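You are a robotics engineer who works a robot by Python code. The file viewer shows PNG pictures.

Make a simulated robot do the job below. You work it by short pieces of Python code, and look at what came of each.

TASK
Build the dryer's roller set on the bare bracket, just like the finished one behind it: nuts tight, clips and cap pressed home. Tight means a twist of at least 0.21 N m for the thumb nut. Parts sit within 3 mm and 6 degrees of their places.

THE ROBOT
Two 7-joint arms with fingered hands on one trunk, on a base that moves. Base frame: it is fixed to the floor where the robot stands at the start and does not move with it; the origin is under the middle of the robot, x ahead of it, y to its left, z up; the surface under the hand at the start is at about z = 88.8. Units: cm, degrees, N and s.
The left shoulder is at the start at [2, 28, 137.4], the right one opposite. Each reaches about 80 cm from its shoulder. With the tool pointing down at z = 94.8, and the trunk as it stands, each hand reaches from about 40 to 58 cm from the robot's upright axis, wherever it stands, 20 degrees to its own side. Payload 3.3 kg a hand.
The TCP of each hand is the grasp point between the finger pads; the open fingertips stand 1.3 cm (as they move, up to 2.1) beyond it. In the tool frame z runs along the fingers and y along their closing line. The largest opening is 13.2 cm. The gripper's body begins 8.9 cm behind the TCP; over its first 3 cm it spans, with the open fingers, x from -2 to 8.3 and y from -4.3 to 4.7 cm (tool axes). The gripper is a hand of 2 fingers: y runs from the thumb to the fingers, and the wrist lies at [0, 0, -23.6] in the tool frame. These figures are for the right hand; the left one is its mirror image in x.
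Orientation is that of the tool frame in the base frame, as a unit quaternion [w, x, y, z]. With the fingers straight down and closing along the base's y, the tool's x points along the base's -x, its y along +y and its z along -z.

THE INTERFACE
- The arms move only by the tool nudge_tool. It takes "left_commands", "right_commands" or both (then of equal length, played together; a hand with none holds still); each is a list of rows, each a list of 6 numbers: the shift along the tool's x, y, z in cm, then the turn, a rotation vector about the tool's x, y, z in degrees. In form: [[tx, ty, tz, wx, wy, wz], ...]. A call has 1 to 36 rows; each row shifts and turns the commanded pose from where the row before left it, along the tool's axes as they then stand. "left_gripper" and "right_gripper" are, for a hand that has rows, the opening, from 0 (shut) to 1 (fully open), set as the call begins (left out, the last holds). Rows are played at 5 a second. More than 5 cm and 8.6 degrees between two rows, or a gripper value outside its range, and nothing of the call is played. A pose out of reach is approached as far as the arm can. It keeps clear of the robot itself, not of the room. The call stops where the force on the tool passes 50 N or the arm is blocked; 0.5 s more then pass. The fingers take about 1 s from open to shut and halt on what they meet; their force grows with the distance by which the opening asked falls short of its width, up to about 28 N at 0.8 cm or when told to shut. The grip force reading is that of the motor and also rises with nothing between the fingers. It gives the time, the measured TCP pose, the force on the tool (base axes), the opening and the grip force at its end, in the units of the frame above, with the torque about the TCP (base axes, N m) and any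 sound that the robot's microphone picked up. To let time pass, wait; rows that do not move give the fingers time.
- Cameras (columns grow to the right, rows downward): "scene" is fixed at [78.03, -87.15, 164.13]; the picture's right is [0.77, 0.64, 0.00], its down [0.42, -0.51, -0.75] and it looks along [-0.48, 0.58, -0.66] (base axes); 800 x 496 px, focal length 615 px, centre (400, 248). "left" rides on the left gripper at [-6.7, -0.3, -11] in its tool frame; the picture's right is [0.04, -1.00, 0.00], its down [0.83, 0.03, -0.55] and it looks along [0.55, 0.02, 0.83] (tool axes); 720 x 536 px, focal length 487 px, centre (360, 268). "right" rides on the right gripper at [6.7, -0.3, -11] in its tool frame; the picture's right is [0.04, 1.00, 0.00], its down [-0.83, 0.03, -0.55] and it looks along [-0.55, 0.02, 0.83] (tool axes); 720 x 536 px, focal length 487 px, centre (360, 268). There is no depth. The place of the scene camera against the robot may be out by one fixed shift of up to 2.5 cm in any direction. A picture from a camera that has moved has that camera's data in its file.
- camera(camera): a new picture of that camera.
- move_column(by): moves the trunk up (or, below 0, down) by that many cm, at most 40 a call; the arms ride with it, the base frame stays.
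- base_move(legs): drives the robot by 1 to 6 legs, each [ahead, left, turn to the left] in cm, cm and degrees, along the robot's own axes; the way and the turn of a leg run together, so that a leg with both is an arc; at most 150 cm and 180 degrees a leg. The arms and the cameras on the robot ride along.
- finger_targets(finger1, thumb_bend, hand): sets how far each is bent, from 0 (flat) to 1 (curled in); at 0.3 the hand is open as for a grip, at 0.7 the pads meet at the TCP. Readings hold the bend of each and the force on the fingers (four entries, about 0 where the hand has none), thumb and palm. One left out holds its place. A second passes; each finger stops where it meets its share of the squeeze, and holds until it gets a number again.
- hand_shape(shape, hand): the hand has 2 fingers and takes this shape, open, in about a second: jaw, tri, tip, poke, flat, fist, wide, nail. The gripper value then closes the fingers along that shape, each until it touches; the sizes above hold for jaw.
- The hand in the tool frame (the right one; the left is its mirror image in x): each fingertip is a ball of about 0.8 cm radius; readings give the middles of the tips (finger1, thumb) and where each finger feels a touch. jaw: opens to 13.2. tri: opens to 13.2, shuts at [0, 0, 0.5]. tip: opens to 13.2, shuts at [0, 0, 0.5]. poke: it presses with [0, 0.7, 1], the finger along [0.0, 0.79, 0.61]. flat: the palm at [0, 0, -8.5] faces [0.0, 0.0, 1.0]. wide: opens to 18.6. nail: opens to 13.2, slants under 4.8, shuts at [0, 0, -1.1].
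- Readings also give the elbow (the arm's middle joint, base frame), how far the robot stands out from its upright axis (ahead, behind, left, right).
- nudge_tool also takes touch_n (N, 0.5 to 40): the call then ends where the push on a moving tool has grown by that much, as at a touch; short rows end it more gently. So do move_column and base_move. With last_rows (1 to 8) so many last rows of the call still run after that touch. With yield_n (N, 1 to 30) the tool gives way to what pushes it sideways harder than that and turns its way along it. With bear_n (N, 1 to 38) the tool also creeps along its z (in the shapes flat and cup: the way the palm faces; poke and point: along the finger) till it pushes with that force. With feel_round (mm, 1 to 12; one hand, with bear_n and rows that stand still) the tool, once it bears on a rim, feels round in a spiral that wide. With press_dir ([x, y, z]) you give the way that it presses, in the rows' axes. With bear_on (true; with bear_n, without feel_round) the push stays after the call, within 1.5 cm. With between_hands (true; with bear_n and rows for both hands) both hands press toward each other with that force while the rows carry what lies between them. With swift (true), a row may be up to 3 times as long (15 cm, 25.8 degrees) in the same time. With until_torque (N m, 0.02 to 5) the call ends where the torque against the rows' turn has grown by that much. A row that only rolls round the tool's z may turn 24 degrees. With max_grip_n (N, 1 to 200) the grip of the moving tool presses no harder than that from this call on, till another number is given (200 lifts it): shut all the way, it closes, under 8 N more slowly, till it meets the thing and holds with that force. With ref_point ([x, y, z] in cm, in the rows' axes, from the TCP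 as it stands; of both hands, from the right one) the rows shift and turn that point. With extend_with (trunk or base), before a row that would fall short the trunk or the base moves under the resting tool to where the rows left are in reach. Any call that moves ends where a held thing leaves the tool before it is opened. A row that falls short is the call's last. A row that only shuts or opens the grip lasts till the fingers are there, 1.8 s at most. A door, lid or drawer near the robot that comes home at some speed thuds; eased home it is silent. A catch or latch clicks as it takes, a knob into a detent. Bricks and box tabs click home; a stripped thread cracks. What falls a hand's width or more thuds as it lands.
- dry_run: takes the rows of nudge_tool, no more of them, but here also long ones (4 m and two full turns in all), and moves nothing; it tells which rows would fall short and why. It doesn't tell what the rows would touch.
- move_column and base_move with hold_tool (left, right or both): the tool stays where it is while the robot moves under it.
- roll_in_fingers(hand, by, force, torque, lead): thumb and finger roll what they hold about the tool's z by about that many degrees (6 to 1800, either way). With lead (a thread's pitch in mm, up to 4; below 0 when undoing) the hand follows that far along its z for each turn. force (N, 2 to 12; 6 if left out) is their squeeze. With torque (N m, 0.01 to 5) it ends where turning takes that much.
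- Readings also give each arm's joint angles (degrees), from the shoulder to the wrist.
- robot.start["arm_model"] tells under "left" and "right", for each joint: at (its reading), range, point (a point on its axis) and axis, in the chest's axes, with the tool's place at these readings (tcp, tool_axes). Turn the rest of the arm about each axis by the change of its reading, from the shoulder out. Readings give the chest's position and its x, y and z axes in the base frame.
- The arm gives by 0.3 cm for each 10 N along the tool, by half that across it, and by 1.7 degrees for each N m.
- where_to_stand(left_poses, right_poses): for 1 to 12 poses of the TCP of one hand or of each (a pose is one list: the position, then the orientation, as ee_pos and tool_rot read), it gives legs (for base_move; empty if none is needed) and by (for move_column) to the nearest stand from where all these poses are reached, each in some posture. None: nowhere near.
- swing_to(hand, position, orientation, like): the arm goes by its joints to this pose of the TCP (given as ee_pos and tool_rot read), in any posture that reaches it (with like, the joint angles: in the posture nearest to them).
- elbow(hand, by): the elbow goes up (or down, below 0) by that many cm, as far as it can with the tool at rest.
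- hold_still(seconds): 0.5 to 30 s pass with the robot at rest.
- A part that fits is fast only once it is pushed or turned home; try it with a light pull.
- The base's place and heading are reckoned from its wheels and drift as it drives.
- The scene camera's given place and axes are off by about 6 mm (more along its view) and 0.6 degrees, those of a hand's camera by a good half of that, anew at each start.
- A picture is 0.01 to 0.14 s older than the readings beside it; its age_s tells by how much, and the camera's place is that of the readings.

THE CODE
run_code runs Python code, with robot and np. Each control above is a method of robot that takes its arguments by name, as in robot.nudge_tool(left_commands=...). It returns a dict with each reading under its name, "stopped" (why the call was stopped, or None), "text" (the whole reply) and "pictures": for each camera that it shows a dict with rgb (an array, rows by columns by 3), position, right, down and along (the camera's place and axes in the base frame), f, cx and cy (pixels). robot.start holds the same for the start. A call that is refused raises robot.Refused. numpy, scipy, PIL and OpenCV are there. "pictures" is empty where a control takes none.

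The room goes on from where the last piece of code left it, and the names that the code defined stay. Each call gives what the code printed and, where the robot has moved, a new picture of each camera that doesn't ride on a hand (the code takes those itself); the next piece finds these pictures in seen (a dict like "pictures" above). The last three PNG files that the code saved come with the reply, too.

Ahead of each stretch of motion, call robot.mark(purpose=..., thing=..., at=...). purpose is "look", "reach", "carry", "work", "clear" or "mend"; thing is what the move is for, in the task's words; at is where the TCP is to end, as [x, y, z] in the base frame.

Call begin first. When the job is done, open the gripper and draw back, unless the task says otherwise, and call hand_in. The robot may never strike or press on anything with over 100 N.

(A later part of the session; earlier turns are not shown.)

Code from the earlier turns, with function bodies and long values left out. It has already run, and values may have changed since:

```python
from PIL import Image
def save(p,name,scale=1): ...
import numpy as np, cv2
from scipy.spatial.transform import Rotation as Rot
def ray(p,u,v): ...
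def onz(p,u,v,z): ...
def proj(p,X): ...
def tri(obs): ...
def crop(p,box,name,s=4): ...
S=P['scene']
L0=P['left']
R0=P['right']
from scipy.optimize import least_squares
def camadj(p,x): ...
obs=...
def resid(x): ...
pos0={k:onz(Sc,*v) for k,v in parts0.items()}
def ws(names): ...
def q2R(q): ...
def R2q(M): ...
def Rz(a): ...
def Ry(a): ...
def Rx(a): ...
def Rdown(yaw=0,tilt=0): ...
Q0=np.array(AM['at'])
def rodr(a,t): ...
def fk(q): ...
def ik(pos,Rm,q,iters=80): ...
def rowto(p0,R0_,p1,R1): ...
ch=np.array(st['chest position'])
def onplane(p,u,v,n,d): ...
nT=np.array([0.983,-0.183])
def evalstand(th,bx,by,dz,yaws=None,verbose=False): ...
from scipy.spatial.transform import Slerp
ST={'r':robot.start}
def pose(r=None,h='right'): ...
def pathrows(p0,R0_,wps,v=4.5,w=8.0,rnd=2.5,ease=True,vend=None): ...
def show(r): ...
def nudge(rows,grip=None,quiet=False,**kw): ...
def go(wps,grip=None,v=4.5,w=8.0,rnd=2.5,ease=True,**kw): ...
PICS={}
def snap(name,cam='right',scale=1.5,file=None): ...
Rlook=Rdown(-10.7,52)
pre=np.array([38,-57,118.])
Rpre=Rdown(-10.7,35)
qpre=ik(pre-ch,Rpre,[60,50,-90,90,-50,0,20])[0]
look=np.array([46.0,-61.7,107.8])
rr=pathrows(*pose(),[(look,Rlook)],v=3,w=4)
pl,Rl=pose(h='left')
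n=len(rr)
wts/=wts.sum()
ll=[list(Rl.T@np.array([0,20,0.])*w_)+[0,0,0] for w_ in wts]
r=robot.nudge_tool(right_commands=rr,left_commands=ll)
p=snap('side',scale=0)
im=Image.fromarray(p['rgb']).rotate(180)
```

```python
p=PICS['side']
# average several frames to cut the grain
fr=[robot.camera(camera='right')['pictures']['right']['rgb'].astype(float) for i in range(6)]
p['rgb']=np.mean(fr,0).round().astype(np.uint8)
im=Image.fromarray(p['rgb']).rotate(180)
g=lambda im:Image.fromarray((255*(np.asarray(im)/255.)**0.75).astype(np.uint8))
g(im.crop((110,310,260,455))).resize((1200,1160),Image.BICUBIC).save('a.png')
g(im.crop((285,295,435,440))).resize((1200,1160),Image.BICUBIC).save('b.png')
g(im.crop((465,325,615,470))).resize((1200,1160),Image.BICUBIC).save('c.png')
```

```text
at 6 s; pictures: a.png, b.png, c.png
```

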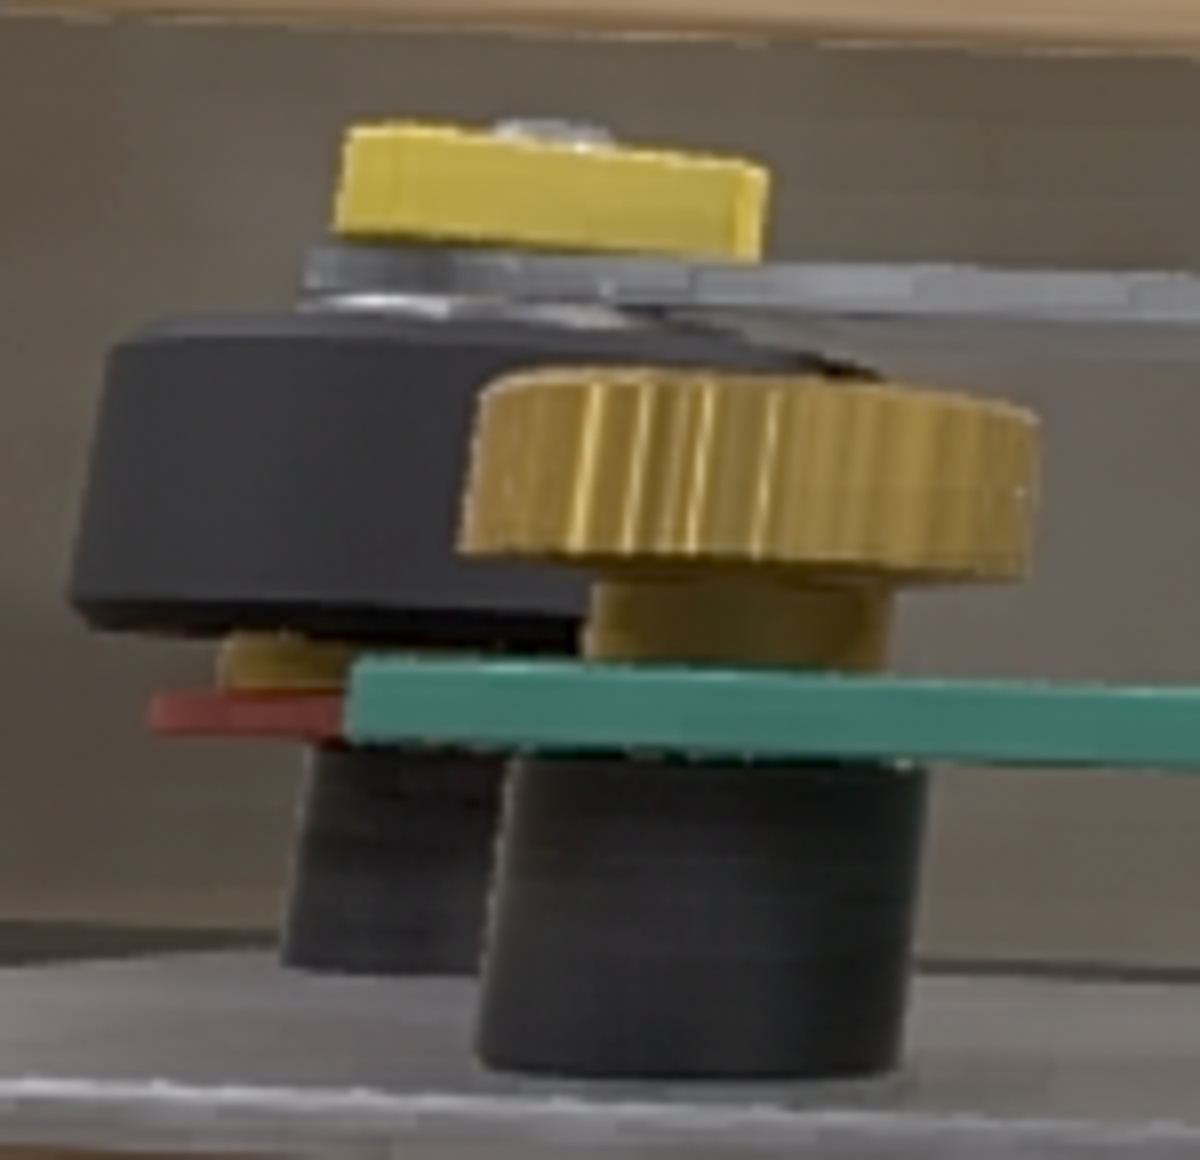

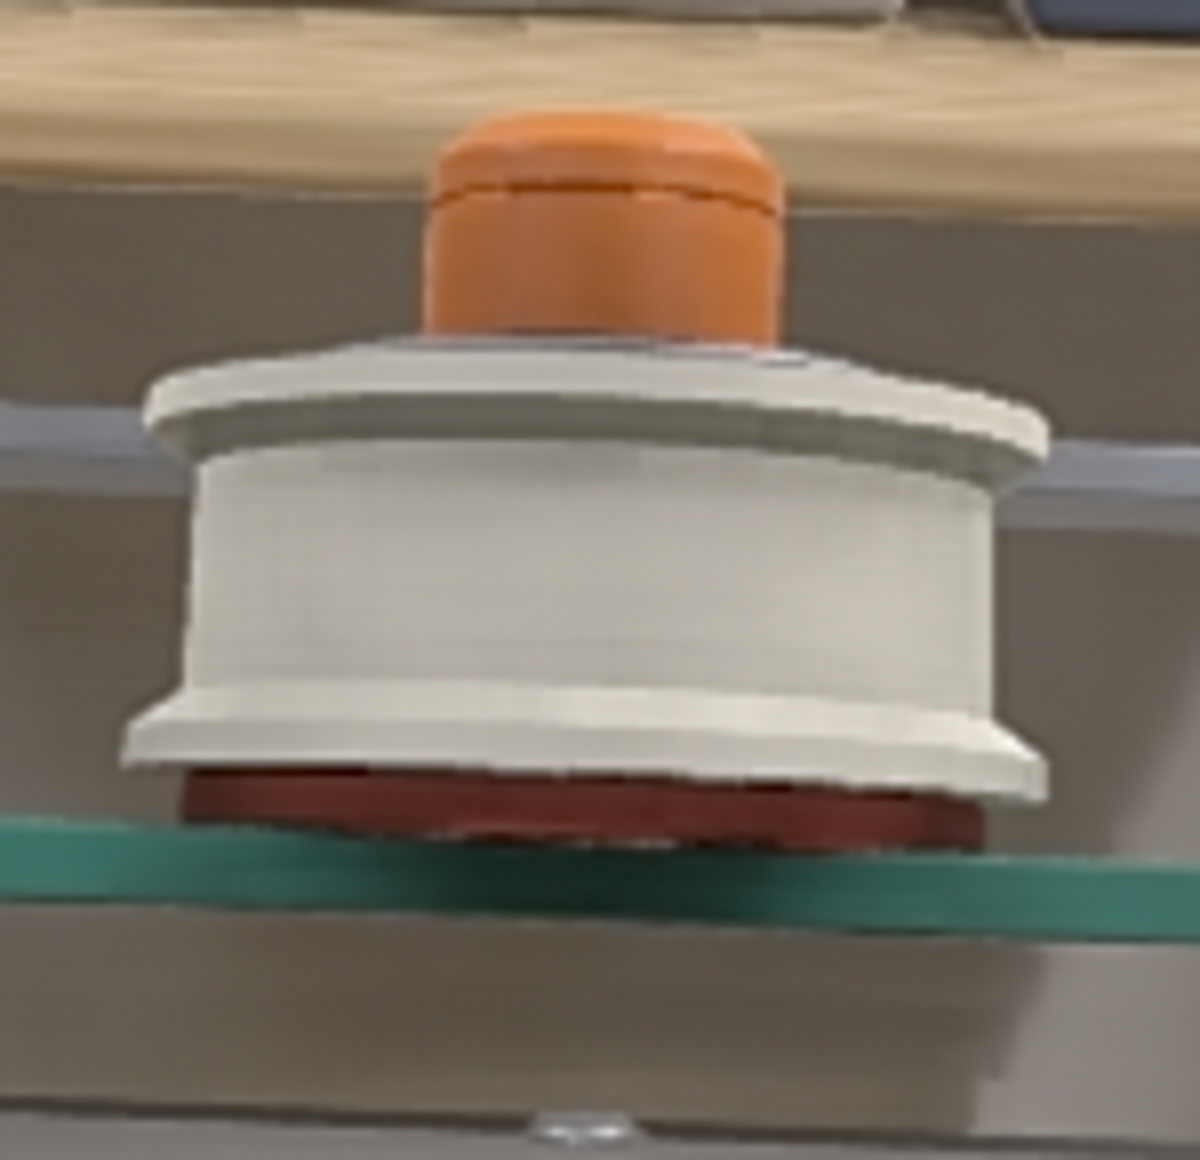

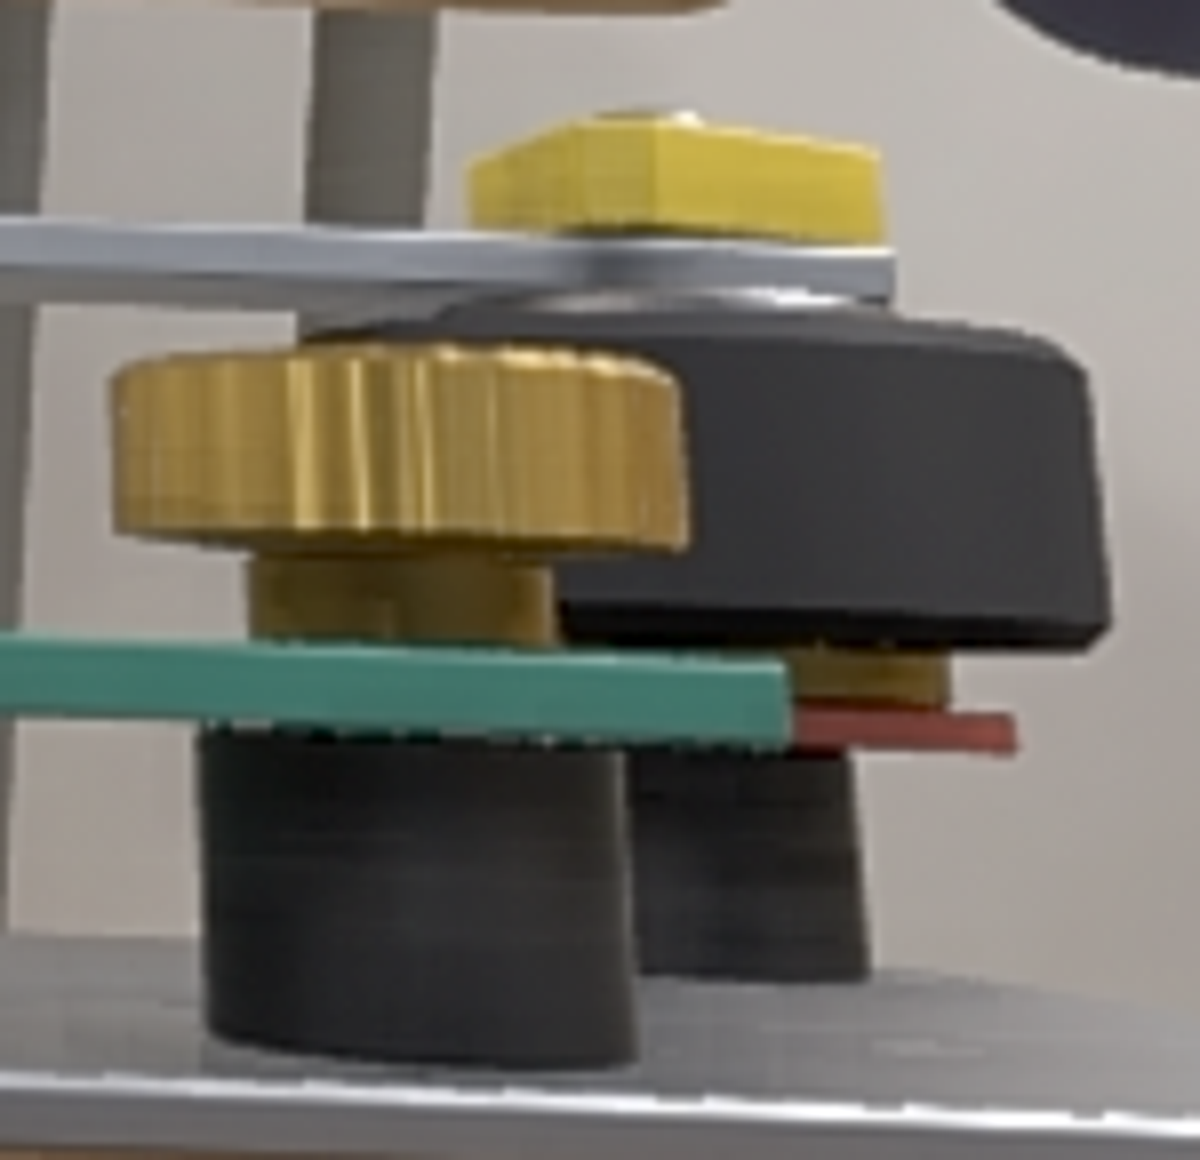

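```python
from PIL import ImageDraw
def zoomgrid(items,name,half=14,s=12,cols=4):
    """items: (pic,u,v,label) -> tiles with a cross at (u,v)"""
    W=2*half*s; rows=(len(items)+cols-1)//cols
    out=Image.new('RGB',(W*min(cols,len(items)),W*rows))
    for i,(p,u,v,lab) in enumerate(items):
        im=Image.fromarray(p['rgb']).transform((W,W),Image.EXTENT,(u-half,v-half,u+half,v+half),Image.BICUBIC)
        d=ImageDraw.Draw(im);c=W/2
        d.line([c-8,c,c+8,c],fill=(255,0,0));d.line([c,c-8,c,c+8],fill=(255,0,0));d.text((3,3),'%s %.1f %.1f'%(lab,u,v),fill=(255,255,0));d.rectangle([0,0,W-1,W-1],outline=(0,0,0))
        out.paste(im,((i%cols)*W,(i//cols)*W))
    out.save(name)
R0['tcp']=pose(robot.start);PICS['R0']=R0
pp,ps=PICS['pre'],PICS['side']
zoomgrid([(R0,242,331.3,'R0 sL'),(pp,500,105.7,'pre sL'),(ps,720-36,536-436.7,'side sL'),(S,428.3,411.5,'S sL'),
 (pp,118.5,89.5,'pre sR'),(ps,720-681,536-462.7,'side sR'),(ps,720-357.7,536-436.2,'side sC'),(pp,585.3,68.7,'pre board'),
 (R0,356,333.3,'R0 board'),(S,529.7,454.7,'S board'),(pp,448,211,'pre postL'),(ps,720-179.3,536-325.5,'side postL')],'a.png')
```

```text
at 6 s; pictures: a.png
```

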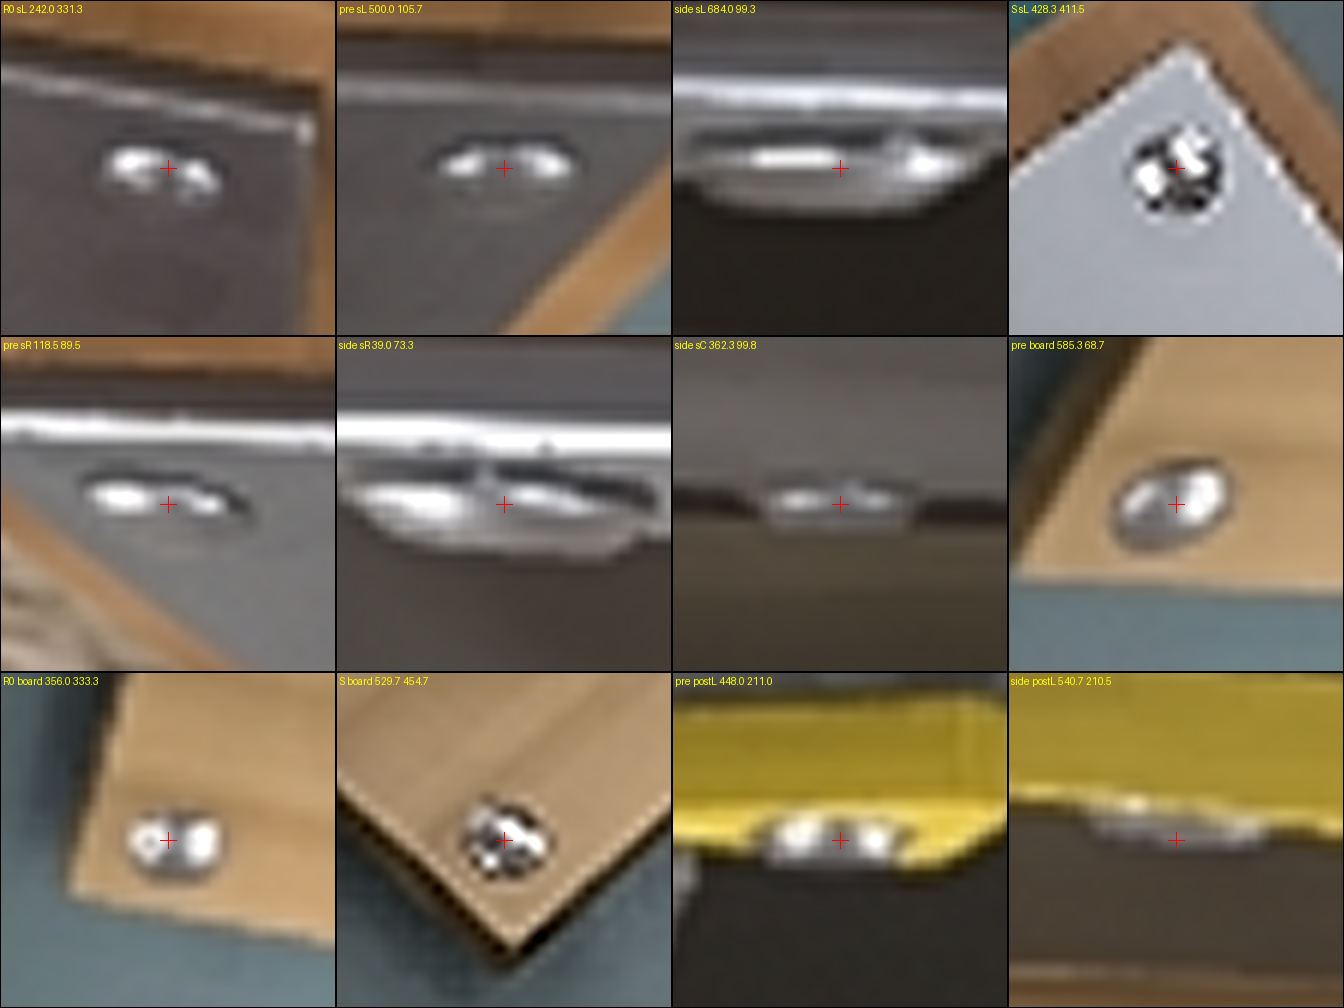

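```python
def hcam(p,m=None):
    m=MOUNT if m is None else m
    t,Rt=p['tcp']; q=dict(p)
    q['position']=np.array(p['position'])+Rt@m[:3]
    Rm=Rot.from_rotvec(Rt@np.radians(m[3:6])).as_matrix()
    for k in('right','down','along'): q[k]=Rm@np.array(p[k])
    return q
obs2=[[(('R0' if c=='R' else c),u,v) for c,u,v in o] for o in obs]
obs2[8]=[('S',428.4,411.8),('R0',241.6,331.5),('pre',500.1,105.6),('side',683,98.8)]
obs2[2]=[('S',529.9,454.7),('R0',356.5,333.6),('pre',585,68.7)]
obs2.append([('pre',118.3,89.5),('side',39.2,73.3)])
obs2.append([('S',350.3+1.9,474.5-0.6),('pre',309.3,182.5)][:0] or [('S',488.5,475.7),('pre',447.7,211.5),('side',540.5,210)])
def cams(x):
    Cc={'S':camadj(S,x[:6]),'L':camadj(L0,x[6:12])}
    for k in('R0','pre','side'): Cc[k]=hcam(PICS[k],x[12:18])
    return Cc
def resid(x):
    Cc=cams(x);r=[]
    for o in obs2:
        X,_=tri([(Cc[c],u,v) for c,u,v in o])
        for c,u,v in o: r+=list((proj(Cc[c],X)-[u,v])/0.7)
    r+=list(x[:3]/1.5)+list(x[3:6]/0.4)+list(x[6:9]/0.2)+list(x[9:12]/0.25)+list(x[12:15]/0.2)+list(x[15:18]/0.25)
    return np.array(r)
sol=least_squares(resid,np.zeros(18),loss='soft_l1');x=sol.x;print(x.reshape(3,6),sol.cost)
Cc=cams(x);MOUNT=x[12:18].copy();Sc=Cc['S']
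Xs=[tri([(Cc[c],u,v) for c,u,v in o]) for o in obs2]
for i in(2,8,-2,-1,3,4): print(Xs[i])
sL,sR=Xs[8][0],Xs[-2][0];eyS=(sL-sR)/np.linalg.norm(sL-sR);print(np.linalg.norm(sL-sR),eyS)
oS=(sL+sR)/2
o,d=ray(Cc['side'],362.3,99.8)
t=least_squares(lambda t:np.linalg.norm(o+d*t[0]-oS)-10.8,[31.]).x[0];sCs=o+d*t
uS=sCs-oS;uS-=eyS*(uS@eyS);uS/=np.linalg.norm(uS);nS=np.cross(uS,eyS);print(uS,nS)
loc=lambda X:np.array([(X-oS)@uS,(X-oS)@eyS,(X-oS)@nS+0.08])
print('post tip',loc(Xs[-1][0]))
def sp(box,x_,y_,uu):
    u=720-(box[0]+x_/8);v=536-(box[1]+y_/8)
    return loc(onplane(Cc['side'],u,v,uS,oS@uS+uu))
A=(110,310);B=(285,295);Cb=(465,325)
for lab,box,x_,y_,uu in[('stud spacer bottom front',A,690,1078,.8-1.05),('arm bottom',A,700,757,.8-1.25),('arm top',A,700,668,.8-1.25),('nut head bottom',A,740,560,.8-1.4),('nut top',A,760,372,.8-1.4),
 ('sp l',A,492,900,.8),('sp r',A,915,900,.8),('nut l',A,468,480,.8),('nut r',A,1032,490,.8),('collar l',A,588,620,.8),('collar r',A,890,620,.8),('arm end',A,348,700,.8-1.25),('arm end2',Cb,790,700,.8-1.25),
 ('red bottom',Cb,1017,750,9.43),('red top',Cb,1017,715,9.43),('flange top',Cb,950,655,9.43),('roller bottom edge',Cb,1112,630,9.43),('roller top edge',Cb,1088,372,9.43),('strip bot',Cb,893,293,9.43-1.2),('strip top',Cb,893,252,9.43-1.2),('clip top',Cb,620,118,9.43-1.5),
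 ('pul red l',B,182,790,.8),('pul red r',B,985,820,.8),('pul bot l',B,122,765,.8),('pul bot r',B,1047,800,.8),('pul top l',B,143,405,.8),('pul top r',B,1050,428,.8),('waist l',B,190,580,.8),('waist r',B,992,600,.8),('cap l',B,425,280,.8),('cap r',B,782,280,.8),('cap top',B,600,110,.8-.7),('washer top',B,600,338,.8-1.5)]:
    print(lab,sp(box,x_,y_,uu))
```

```text
[[-0.05  1.66 -0.87  0.66  0.06 -0.16]
 [ 0.05  0.03  0.25 -0.13  0.01  0.02]
 [ 0.49 -0.13 -0.66  0.01 -0.09 -0.09]] 16.14297717522703
(array([ 63.81, -40.24,  88.78]), [array([-0.2,  0.4]), array([-0.3,  0.1]), array([ 0.8, -0. ])])
(array([ 53.79, -50.07, 100.4 ]), [array([-0. ,  0.1]), array([-0.3,  0.2]), array([ 0.4, -0.5]), array([-0.1,  0.1])])
(array([ 49.11, -75.85, 100.4 ]), [array([0.3, 0.2]), array([-0.4, -0.2])])
(array([ 64.36, -53.61, 102.86]), [array([ 0.2, -0.3]), array([-0.3, -0. ]), array([-0.3, -0.3])])
(array([ 31.84, -59.23,  89.29]), [array([0., 0.]), array([-0.1, -0. ])])
(array([ 32.69, -47.68,  95.45]), [array([-0.2,  0. ]), array([0.3, 0.3])])
26.19615237988043 [0.18 0.98 0.  ]
[ 0.92 -0.17 -0.35] [ 0.35 -0.06  0.94]
post tip [ 9.45 11.5   6.29]
stud spacer bottom front [-0.25  6.45  0.05]
arm bottom [-0.45  6.54  1.6 ]
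arm top [-0.45  6.6   2.04]
nut head bottom [-0.6   6.41  2.58]
nut top [-0.6   6.43  3.53]
sp l [0.8  7.96 0.82]
sp r [0.8  5.7  0.91]
nut l [0.8  8.42 3.02]
nut r [0.8  5.3  3.08]
collar l [0.8  7.65 2.29]
collar r [0.8  6.   2.36]
arm end [-0.45  8.38  1.81]
arm end2 [-0.45 -8.35  1.85]
red bottom [  9.43 -13.94   1.66]
red top [  9.43 -13.96   1.91]
flange top [  9.43 -13.5    2.33]
roller bottom edge [  9.43 -14.74   2.55]
roller top edge [  9.43 -14.75   4.46]
strip bot [  8.23 -12.79   4.87]
strip top [  8.23 -12.82   5.17]
clip top [  7.93 -10.75   6.05]
pul red l [0.8  2.21 2.23]
pul red r [ 0.8  -2.16  2.24]
pul bot l [0.8  2.54 2.35]
pul bot r [ 0.8  -2.49  2.36]
pul top l [0.8  2.57 4.3 ]
pul top r [ 0.8  -2.5   4.36]
waist l [0.8  2.24 3.35]
waist r [ 0.8  -2.18  3.41]
cap l [0.8  1.03 5.06]
cap r [ 0.8  -0.99  5.14]
cap top [0.1  0.07 5.93]
washer top [-0.7   0.02  4.56]
at 6 s; pictures: none, as the robot has not moved
```

```python
Lc=Cc['L']
for xx in(10,11,12,13): print(onplane(Lc,394/1.5,312/1.5,np.array([1.,0,0]),xx),onplane(Lc,668/1.5,312/1.5,np.array([1.,0,0]),xx))
print('table edge',[onz(Lc,u/1.5,v/1.5,88.2) for u,v in((0,205),(540,275),(1080,348))])
pos0['pin']=(pos0['studL']+pos0['studR'])/2;pos0['arm']=(pos0['armA']+pos0['armB'])/2;pos0['strip']=(pos0['stripA']+pos0['stripB'])/2
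tB=[('sp2',89.5,20),('sp4',89.5,70),('arm',89.2,-10),('nutB',90,0),('red1',90,30),('red2',90,30),('pulley',90,30),('w3',89.5,40),('cap',89.5,10),('bushB',90,20),('rolB',90,50),('rolB',96,50),
 ('studL',90,20),('studL',101,20),('studR',90,20),('studR',101,20),('postR',90,20),('postR',101,20),('postL',90,20),('postL',101,20),('pin',92,79)]
seeds=[[65,50,-100,90,-60,-10,30],[30,85,-70,90,-55,0,0],[75,10,-105,50,-65,0,40]]
def evalstand(th,bx,by,dz,T,verbose=False):
    chp=np.array([bx,by,137.3+dz]); Rm=Rz(th); out=[]
    for n,z,yw in T:
        best=(-99,None)
        for sd in seeds:
            q,e,m=ik(Rm.T@(np.r_[pos0[n][:2],z]-chp),Rm.T@Rdown(yw),sd,40)
            m=min(m,q[3]-20)
            if e>0.2:m=-e-20
            if m>best[0]:best=(m,q)
            if m>12:break
        out.append((n,z,round(best[0])))
        if verbose: print(n,z,best[1].round(),round(best[0]),'elbow',Rm@fk(best[1])[2][3]+chp,'chest',Rm.T@(np.r_[pos0[n][:2],z]-chp))
    return sorted(out,key=lambda o:o[2])[:3]
res=[]
for th in(20,26,32):
  for dn in(5,):
    for by in(-8,-5,-2,1):
      for dz in(0,-4,-8):
        bx=(dn-nT[1]*by)/nT[0]
        o=evalstand(th,bx,by,dz,tB);res.append((o[0][2],th,round(bx,1),by,dz,o))
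res.sort(key=lambda r:-r[0])
for r_ in res[:12]:print(r_)
```

```text
[10.   13.14 65.61] [ 10.   -12.97  67.66]
[11.   12.65 67.64] [ 11.   -12.62  69.63]
[12.   12.16 69.68] [ 12.   -12.28  71.6 ]
[13.   11.67 71.71] [ 13.   -11.93  73.57]
table edge [array([28.75, 29.2 , 88.2 ]), array([23.22, -1.5 , 88.2 ]), array([ 16.8, -36. ,  88.2])]
(11, 26, np.float64(5.3), 1, -8, [('postL', 101, 11), ('bushB', 90, 12), ('rolB', 96, 12)])
(8, 26, np.float64(5.3), 1, -4, [('rolB', 90, 8), ('rolB', 96, 13), ('pin', 92, 13)])
(8, 32, np.float64(4.7), -2, -4, [('studR', 101, 8), ('postL', 101, 11), ('studL', 101, 12)])
(6, 26, np.float64(4.7), -2, -8, [('studL', 101, 6), ('rolB', 90, 7), ('postL', 101, 9)])
(6, 32, np.float64(4.7), -2, 0, [('rolB', 90, 6), ('studR', 101, 7), ('rolB', 96, 15)])
(5, 32, np.float64(4.2), -5, -4, [('studL', 101, 5), ('rolB', 90, 6), ('postL', 101, 6)])
(5, 32, np.float64(5.3), 1, -8, [('studR', 90, 5), ('studR', 101, 5), ('postL', 101, 5)])
(3, 20, np.float64(5.3), 1, -8, [('rolB', 90, 3), ('studL', 101, 4), ('rolB', 96, 10)])
(3, 26, np.float64(4.7), -2, -4, [('rolB', 90, 3), ('studL', 101, 9), ('rolB', 96, 11)])
(3, 32, np.float64(4.7), -2, -8, [('postL', 101, 3), ('studR', 101, 7), ('studL', 101, 9)])
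(2, 26, np.float64(5.3), 1, 0, [('rolB', 90, 2), ('postR', 90, 10), ('studR', 101, 12)])
(2, 32, np.float64(4.2), -5, -8, [('studL', 101, 2), ('postL', 101, 3), ('studR', 101, 10)])
at 6 s; pictures: none, as the robot has not moved
```

```python
BX,BY,BTH=4.8,0.0,28.0
tgt=np.r_[pos0['sp2'][:2],110.]
locp=Rz(BTH).T@(tgt-[BX,BY,0])
rows=pathrows(*pose(),[([40,-56,111],Rdown(-8,35)),(locp,Rdown(0))],rnd=5)
print(locp,len(rows),robot.dry_run(right_commands=rows)['text'])
```

```text
[ 26.52 -38.09 110.  ] 9 every row is in reach
right fingertips at the last pose, as now bent (base frame): [[26.6, -30.7, 109.3], [26.6, -45.5, 109.4]]
at 6 s; pictures: scene
```

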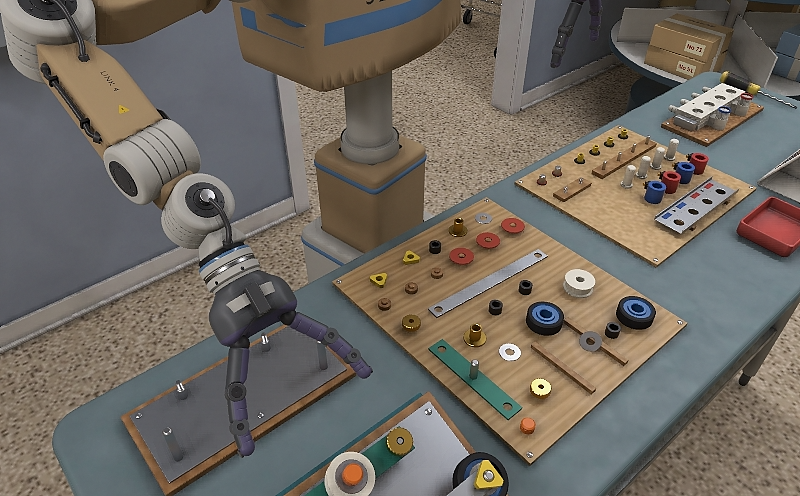

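```python
locp[2]=106.
robot.mark(purpose='reach',thing='black spacer',at=[46.1,-21.2,90.3])
go([([40,-56,108.5],Rdown(-8,35)),(locp,Rdown(0))],rnd=5)
snap('w0',scale=1.5)
r=robot.base_move(legs=[[BX,BY,BTH]]);ST['r']=r;show(r);print(r['robot x, y, heading'])
snap('b1',scale=1.5)
r=robot.move_column(by=-6);ST['r']=r;show(r);print(r['chest position'],r['left_ee_pos'])
snap('b2',scale=1.5);pass
```

```text
t 8.6 stop None p [ 26.76 -38.17 105.97] yaw -0.1 zax [0.006, -0.002, -1.0] F [-0.5, 1.1, -0.5] M [0.01, 0.0, 0.02] w 13.19 g 0.1 q [102, 69, -107, 133, -83, -1, 63]
   >> right joints allow a turn about the tool's z of: [110.0, -230.0]
t 10.8 stop None p [ 46.37 -19.87 106.05] yaw 27.9 zax [0.003, 0.003, -1.0] F [-0.2, 1.1, -0.3] M [0.01, 0.0, 0.01] w 13.19 g 0.1 q [102, 69, -107, 133, -83, -1, 63]
[4.6, 1.09, 28.0]
t 12.2 stop None p [ 46.31 -19.94 100.16] yaw 27.9 zax [0.006, 0.001, -1.0] F [-0.3, 0.2, 0.7] M [0.0, -0.04, -0.01] w 13.19 g 0.1 q [100, 69, -104, 133, -84, -2, 63]
[5.42, 1.22, 131.54] [26.69, 33.57, 111.72]
at 12 s; pictures: scene, w0.png, b1.png, b2.png
```

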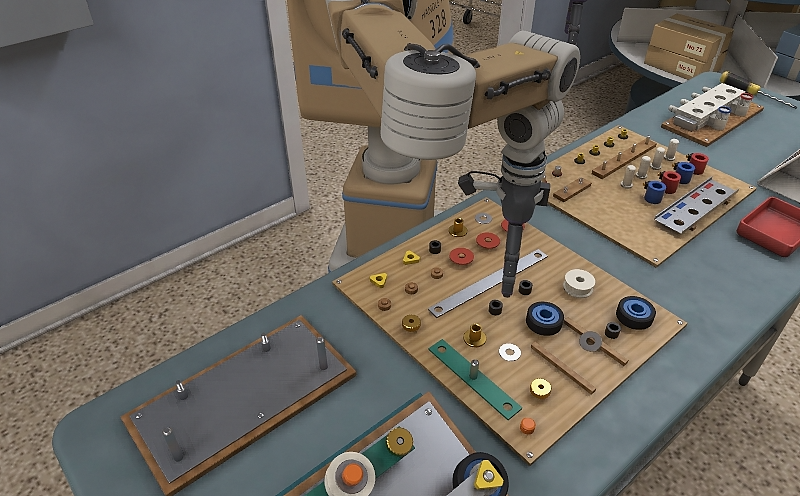

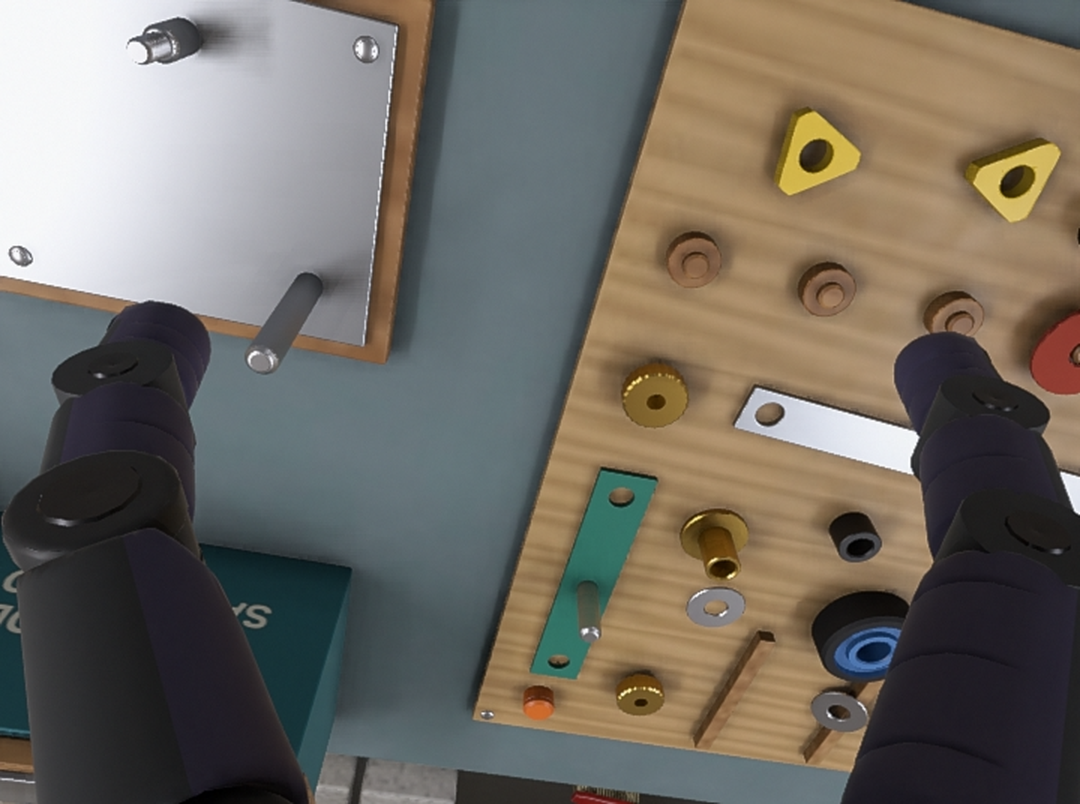

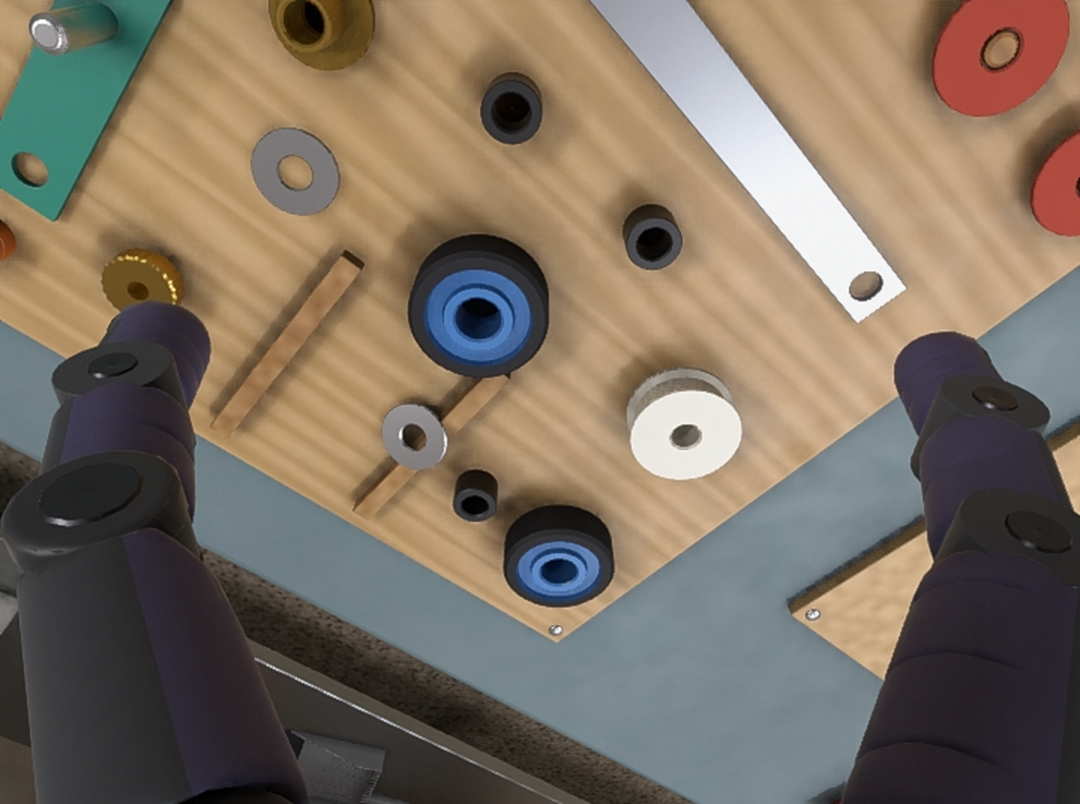

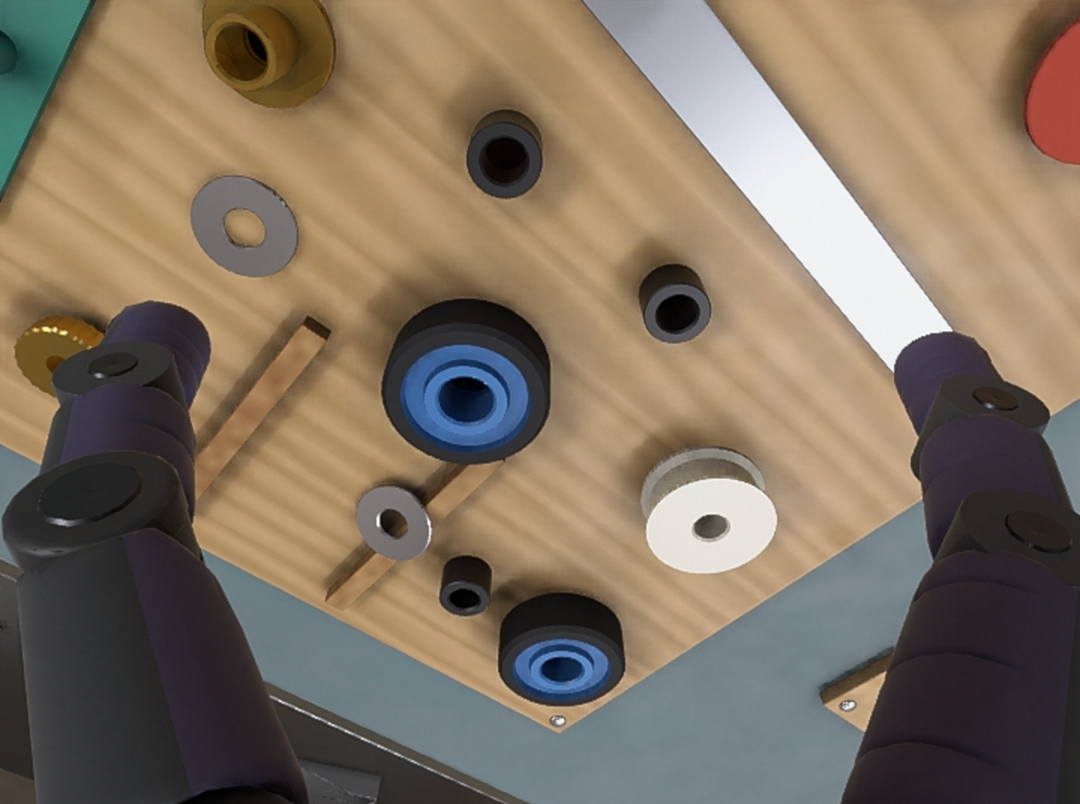

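```python
from scipy.ndimage import map_coordinates, gaussian_filter, gaussian_filter1d
def basis(n):
    n=np.array(n,float);n/=np.linalg.norm(n);a=np.array([1.,0,0]);a=a-n*(a@n);a/=np.linalg.norm(a);return a,np.cross(n,a),n
def sample(img,uv):
    return np.stack([map_coordinates(img[...,k],[uv[...,1]-.5,uv[...,0]-.5],order=1,mode='nearest') for k in range(3)],-1)
def projN(p,X):
    X=np.asarray(X,float)-p['position'];z=X@p['along']
    return np.stack([p['cx']+p['f']*(X@p['right'])/z,p['cy']+p['f']*(X@p['down'])/z],-1)
def fimg(p):
    return np.sqrt(p['rgb'].astype(float)/255)*255
def fitcirc(cam,c,r,n=(0,0,1),arc=None,win=(5,3,2),fitr=True,N=72,mask=None,thr=2.0):
    """centre of a rim in its plane. arc: (centre angle, half width) about n, degrees, or list of them"""
    img=fimg(cam);c=np.array(c,float);a,b,n=basis(n)
    th=np.arange(N)*2*np.pi/N
    if arc is not None:
        arcs=arc if isinstance(arc,list) else [arc]
        keep=np.zeros(N,bool)
        for ac,hw in arcs: keep|=np.abs((np.degrees(th)-ac+180)%360-180)<=hw
        th=th[keep]
    D=np.cos(th)[:,None]*a+np.sin(th)[:,None]*b;Tg=-np.sin(th)[:,None]*a+np.cos(th)[:,None]*b
    for w in win:
        uv=projN(cam,c+r*D);tg=projN(cam,c+r*D+0.01*Tg)-uv;tg/=np.linalg.norm(tg,axis=1)[:,None]
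        nr=np.stack([tg[:,1],-tg[:,0]],1); nr*=np.sign(((uv-projN(cam,c))*nr).sum(1))[:,None]
        s=np.arange(-w-1,w+1.01,0.25)
        pr=np.mean([sample(img,uv[:,None]+nr[:,None]*s[None,:,None]+tg[:,None]*k) for k in(-.7,0,.7)],0)
        g=np.linalg.norm(gaussian_filter1d(pr,2.5,axis=1,order=1),axis=2)*4
        gw=g*np.exp(-0.5*(s/(w*0.9))**2); gw[:,np.abs(s)>w]=0
        gw[:,1:-1]*=(g[:,1:-1]>=g[:,:-2])&(g[:,1:-1]>=g[:,2:])
        i=np.clip(gw.argmax(1),1,len(s)-2);k=np.arange(len(i))
        den=g[k,i-1]-2*g[k,i]+g[k,i+1];off=np.where(den<0,0.5*(g[k,i-1]-g[k,i+1])/np.minimum(den,-1e-9),0).clip(-1,1)
        E=uv+nr*(s[i]+0.25*off)[:,None]
        ok=(gw[k,i]>thr)&(E[:,0]>2)&(E[:,0]<img.shape[1]-2)&(E[:,1]>2)&(E[:,1]<img.shape[0]-2)
        if mask is not None: ok&=mask(E)
        if ok.sum()<8: return dict(c=c,r=r,rms=9,n=0,uv=projN(cam,c),E=E[ok],nrm=n,cam=cam)
        f=lambda x:((projN(cam,c+x[0]*a+x[1]*b+(r+(x[2] if fitr else 0))*D[ok])-E[ok])*nr[ok]).sum(1)
        so=least_squares(f,np.zeros(3),loss='cauchy',f_scale=0.5 if w<4 else 1.0)
        c=c+so.x[0]*a+so.x[1]*b;r=r+(so.x[2] if fitr else 0)
    inl=np.abs(so.fun)<0.8
    return dict(c=c,r=r,rms=float(np.sqrt(np.mean(so.fun[inl]**2))),n=float(inl.sum()/len(th)),uv=projN(cam,c),E=E[ok],nrm=n,cam=cam)
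def drawfits(fits,name,W=330,cols=4,gamma=0.7,pad=1.5):
    rows=(len(fits)+cols-1)//cols;out=Image.new('RGB',(W*min(cols,len(fits)),W*rows))
    for i,(lab,F) in enumerate(fits):
        Fs=F if isinstance(F,list) else [F];cam=Fs[0]['cam'];th=np.linspace(0,2*np.pi,49)
        cur=[]
        for F in Fs:
            a,b,n=basis(F['nrm']);cur.append(projN(cam,F['c']+F['r']*(np.cos(th)[:,None]*a+np.sin(th)[:,None]*b)))
        al=np.vstack(cur);u,v=(al.max(0)+al.min(0))/2;half=max((al.max(0)-al.min(0)).max()/2*pad,10);s=W/2/half
        im=Image.fromarray((255*(cam['rgb']/255.)**gamma).astype(np.uint8)).transform((W,W),Image.EXTENT,(u-half,v-half,u+half,v+half),Image.BICUBIC);d=ImageDraw.Draw(im)
        for cu,F in zip(cur,Fs):
            for pt in (cu-[u-half,v-half])*s: d.ellipse([pt[0]-1,pt[1]-1,pt[0]+1,pt[1]+1],fill=(0,255,0))
            pt=(projN(cam,F['c'])-[u-half,v-half])*s;d.line([pt[0]-4,pt[1],pt[0]+4,pt[1]],fill=(255,0,255));d.line([pt[0],pt[1]-4,pt[0],pt[1]+4],fill=(255,0,255))
        d.text((3,3),lab,fill=(255,255,0));out.paste(im,((i%cols)*W,(i//cols)*W))
    out.save(name)
ZB=88.8
# landmark: (z of rim, radius, {picture: rough pixel at scale 1.5})
LM={'w2':(ZB+.2,0.62,{'R0':(736,382),'w0':(716,607),'b1':(295,173),'b2':(244,228)}),
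 'sp2':(ZB+1.6,0.65,{'R0':(857,307),'w0':(859,544),'b1':(512,113),'b2':(505,160)}),
 'sp3':(ZB+1.6,0.65,{'b1':(654,243),'b2':(678,313)}),
 'pulley':(ZB+2.0,2.5,{'b1':(685,435),'b2':(711,526)}),
 'sp4':(ZB+1.6,0.65,{'R0':(893,516),'b1':(475,503),'b2':(464,599)}),
 'stripA':(ZB+.3,0.7,{'R0':(785,179),'w0':(769,413)}),
 'stripB':(ZB+.3,0.7,{'b1':(866,286)}),
 'armA':(ZB+.4,0.7,{'R0':(660,263),'w0':(621,496)}),
 'armB':(ZB+.4,0.7,{'R0':(600,439),'w0':(559,660),'b1':(30,169),'pre':(1330*.75,17*.75)}),
 'nutA':(ZB+1.5,0.4,{'R0':(693,158),'w0':(656,402)}),
 'nutB':(ZB+1.5,0.4,{'R0':(669,473),'w0':(641,702),'b1':(137,291)}),
 'clipA':(ZB+.8,0.6,{'w0':(816,157)}),'clipB':(ZB+.8,0.6,{'w0':(1018,181)}),
 'red3':(ZB+1.2,2.2,{'R0':(1043,112)}),'red2':(ZB+1.2,2.2,{'b1':(1001,49)}),
 'rolA':(ZB+2.4,0.95,{'R0':(871,413),'b1':(480,318),'b2':(466,401)}),'rolB':(ZB+2.4,0.95,{'b1':(560,571),'b2':(562,669)}),
 'pin':(ZB+4,0.33,{'b1':(44,33),'w0':(591,634),'R0':(632,383)}),
 'postL':(95.45,0.35,{'R0':(394,69),'w0':(262,360)}),'studL':(92.6,0.25,{'w0':(137,52)})}
fits=[];OB={}
for n,(z,r_,d) in LM.items():
    for k,(u,v) in d.items():
        cam=hcam(PICS[k]);F=fitcirc(cam,onz(cam,u/1.5,v/1.5,z),r_,win=(3,2,1.5));OB.setdefault(n,{})[k]=F['uv'];fits.append((f"{n} {k} r{F['r']:.2f} n{F['n']:.2f}",F))
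drawfits(fits[:24],'a.png',W=260,cols=6,pad=1.8);drawfits(fits[24:],'b.png',W=260,cols=6,pad=1.8)
```

```text
at 12 s; pictures: a.png, b.png
```

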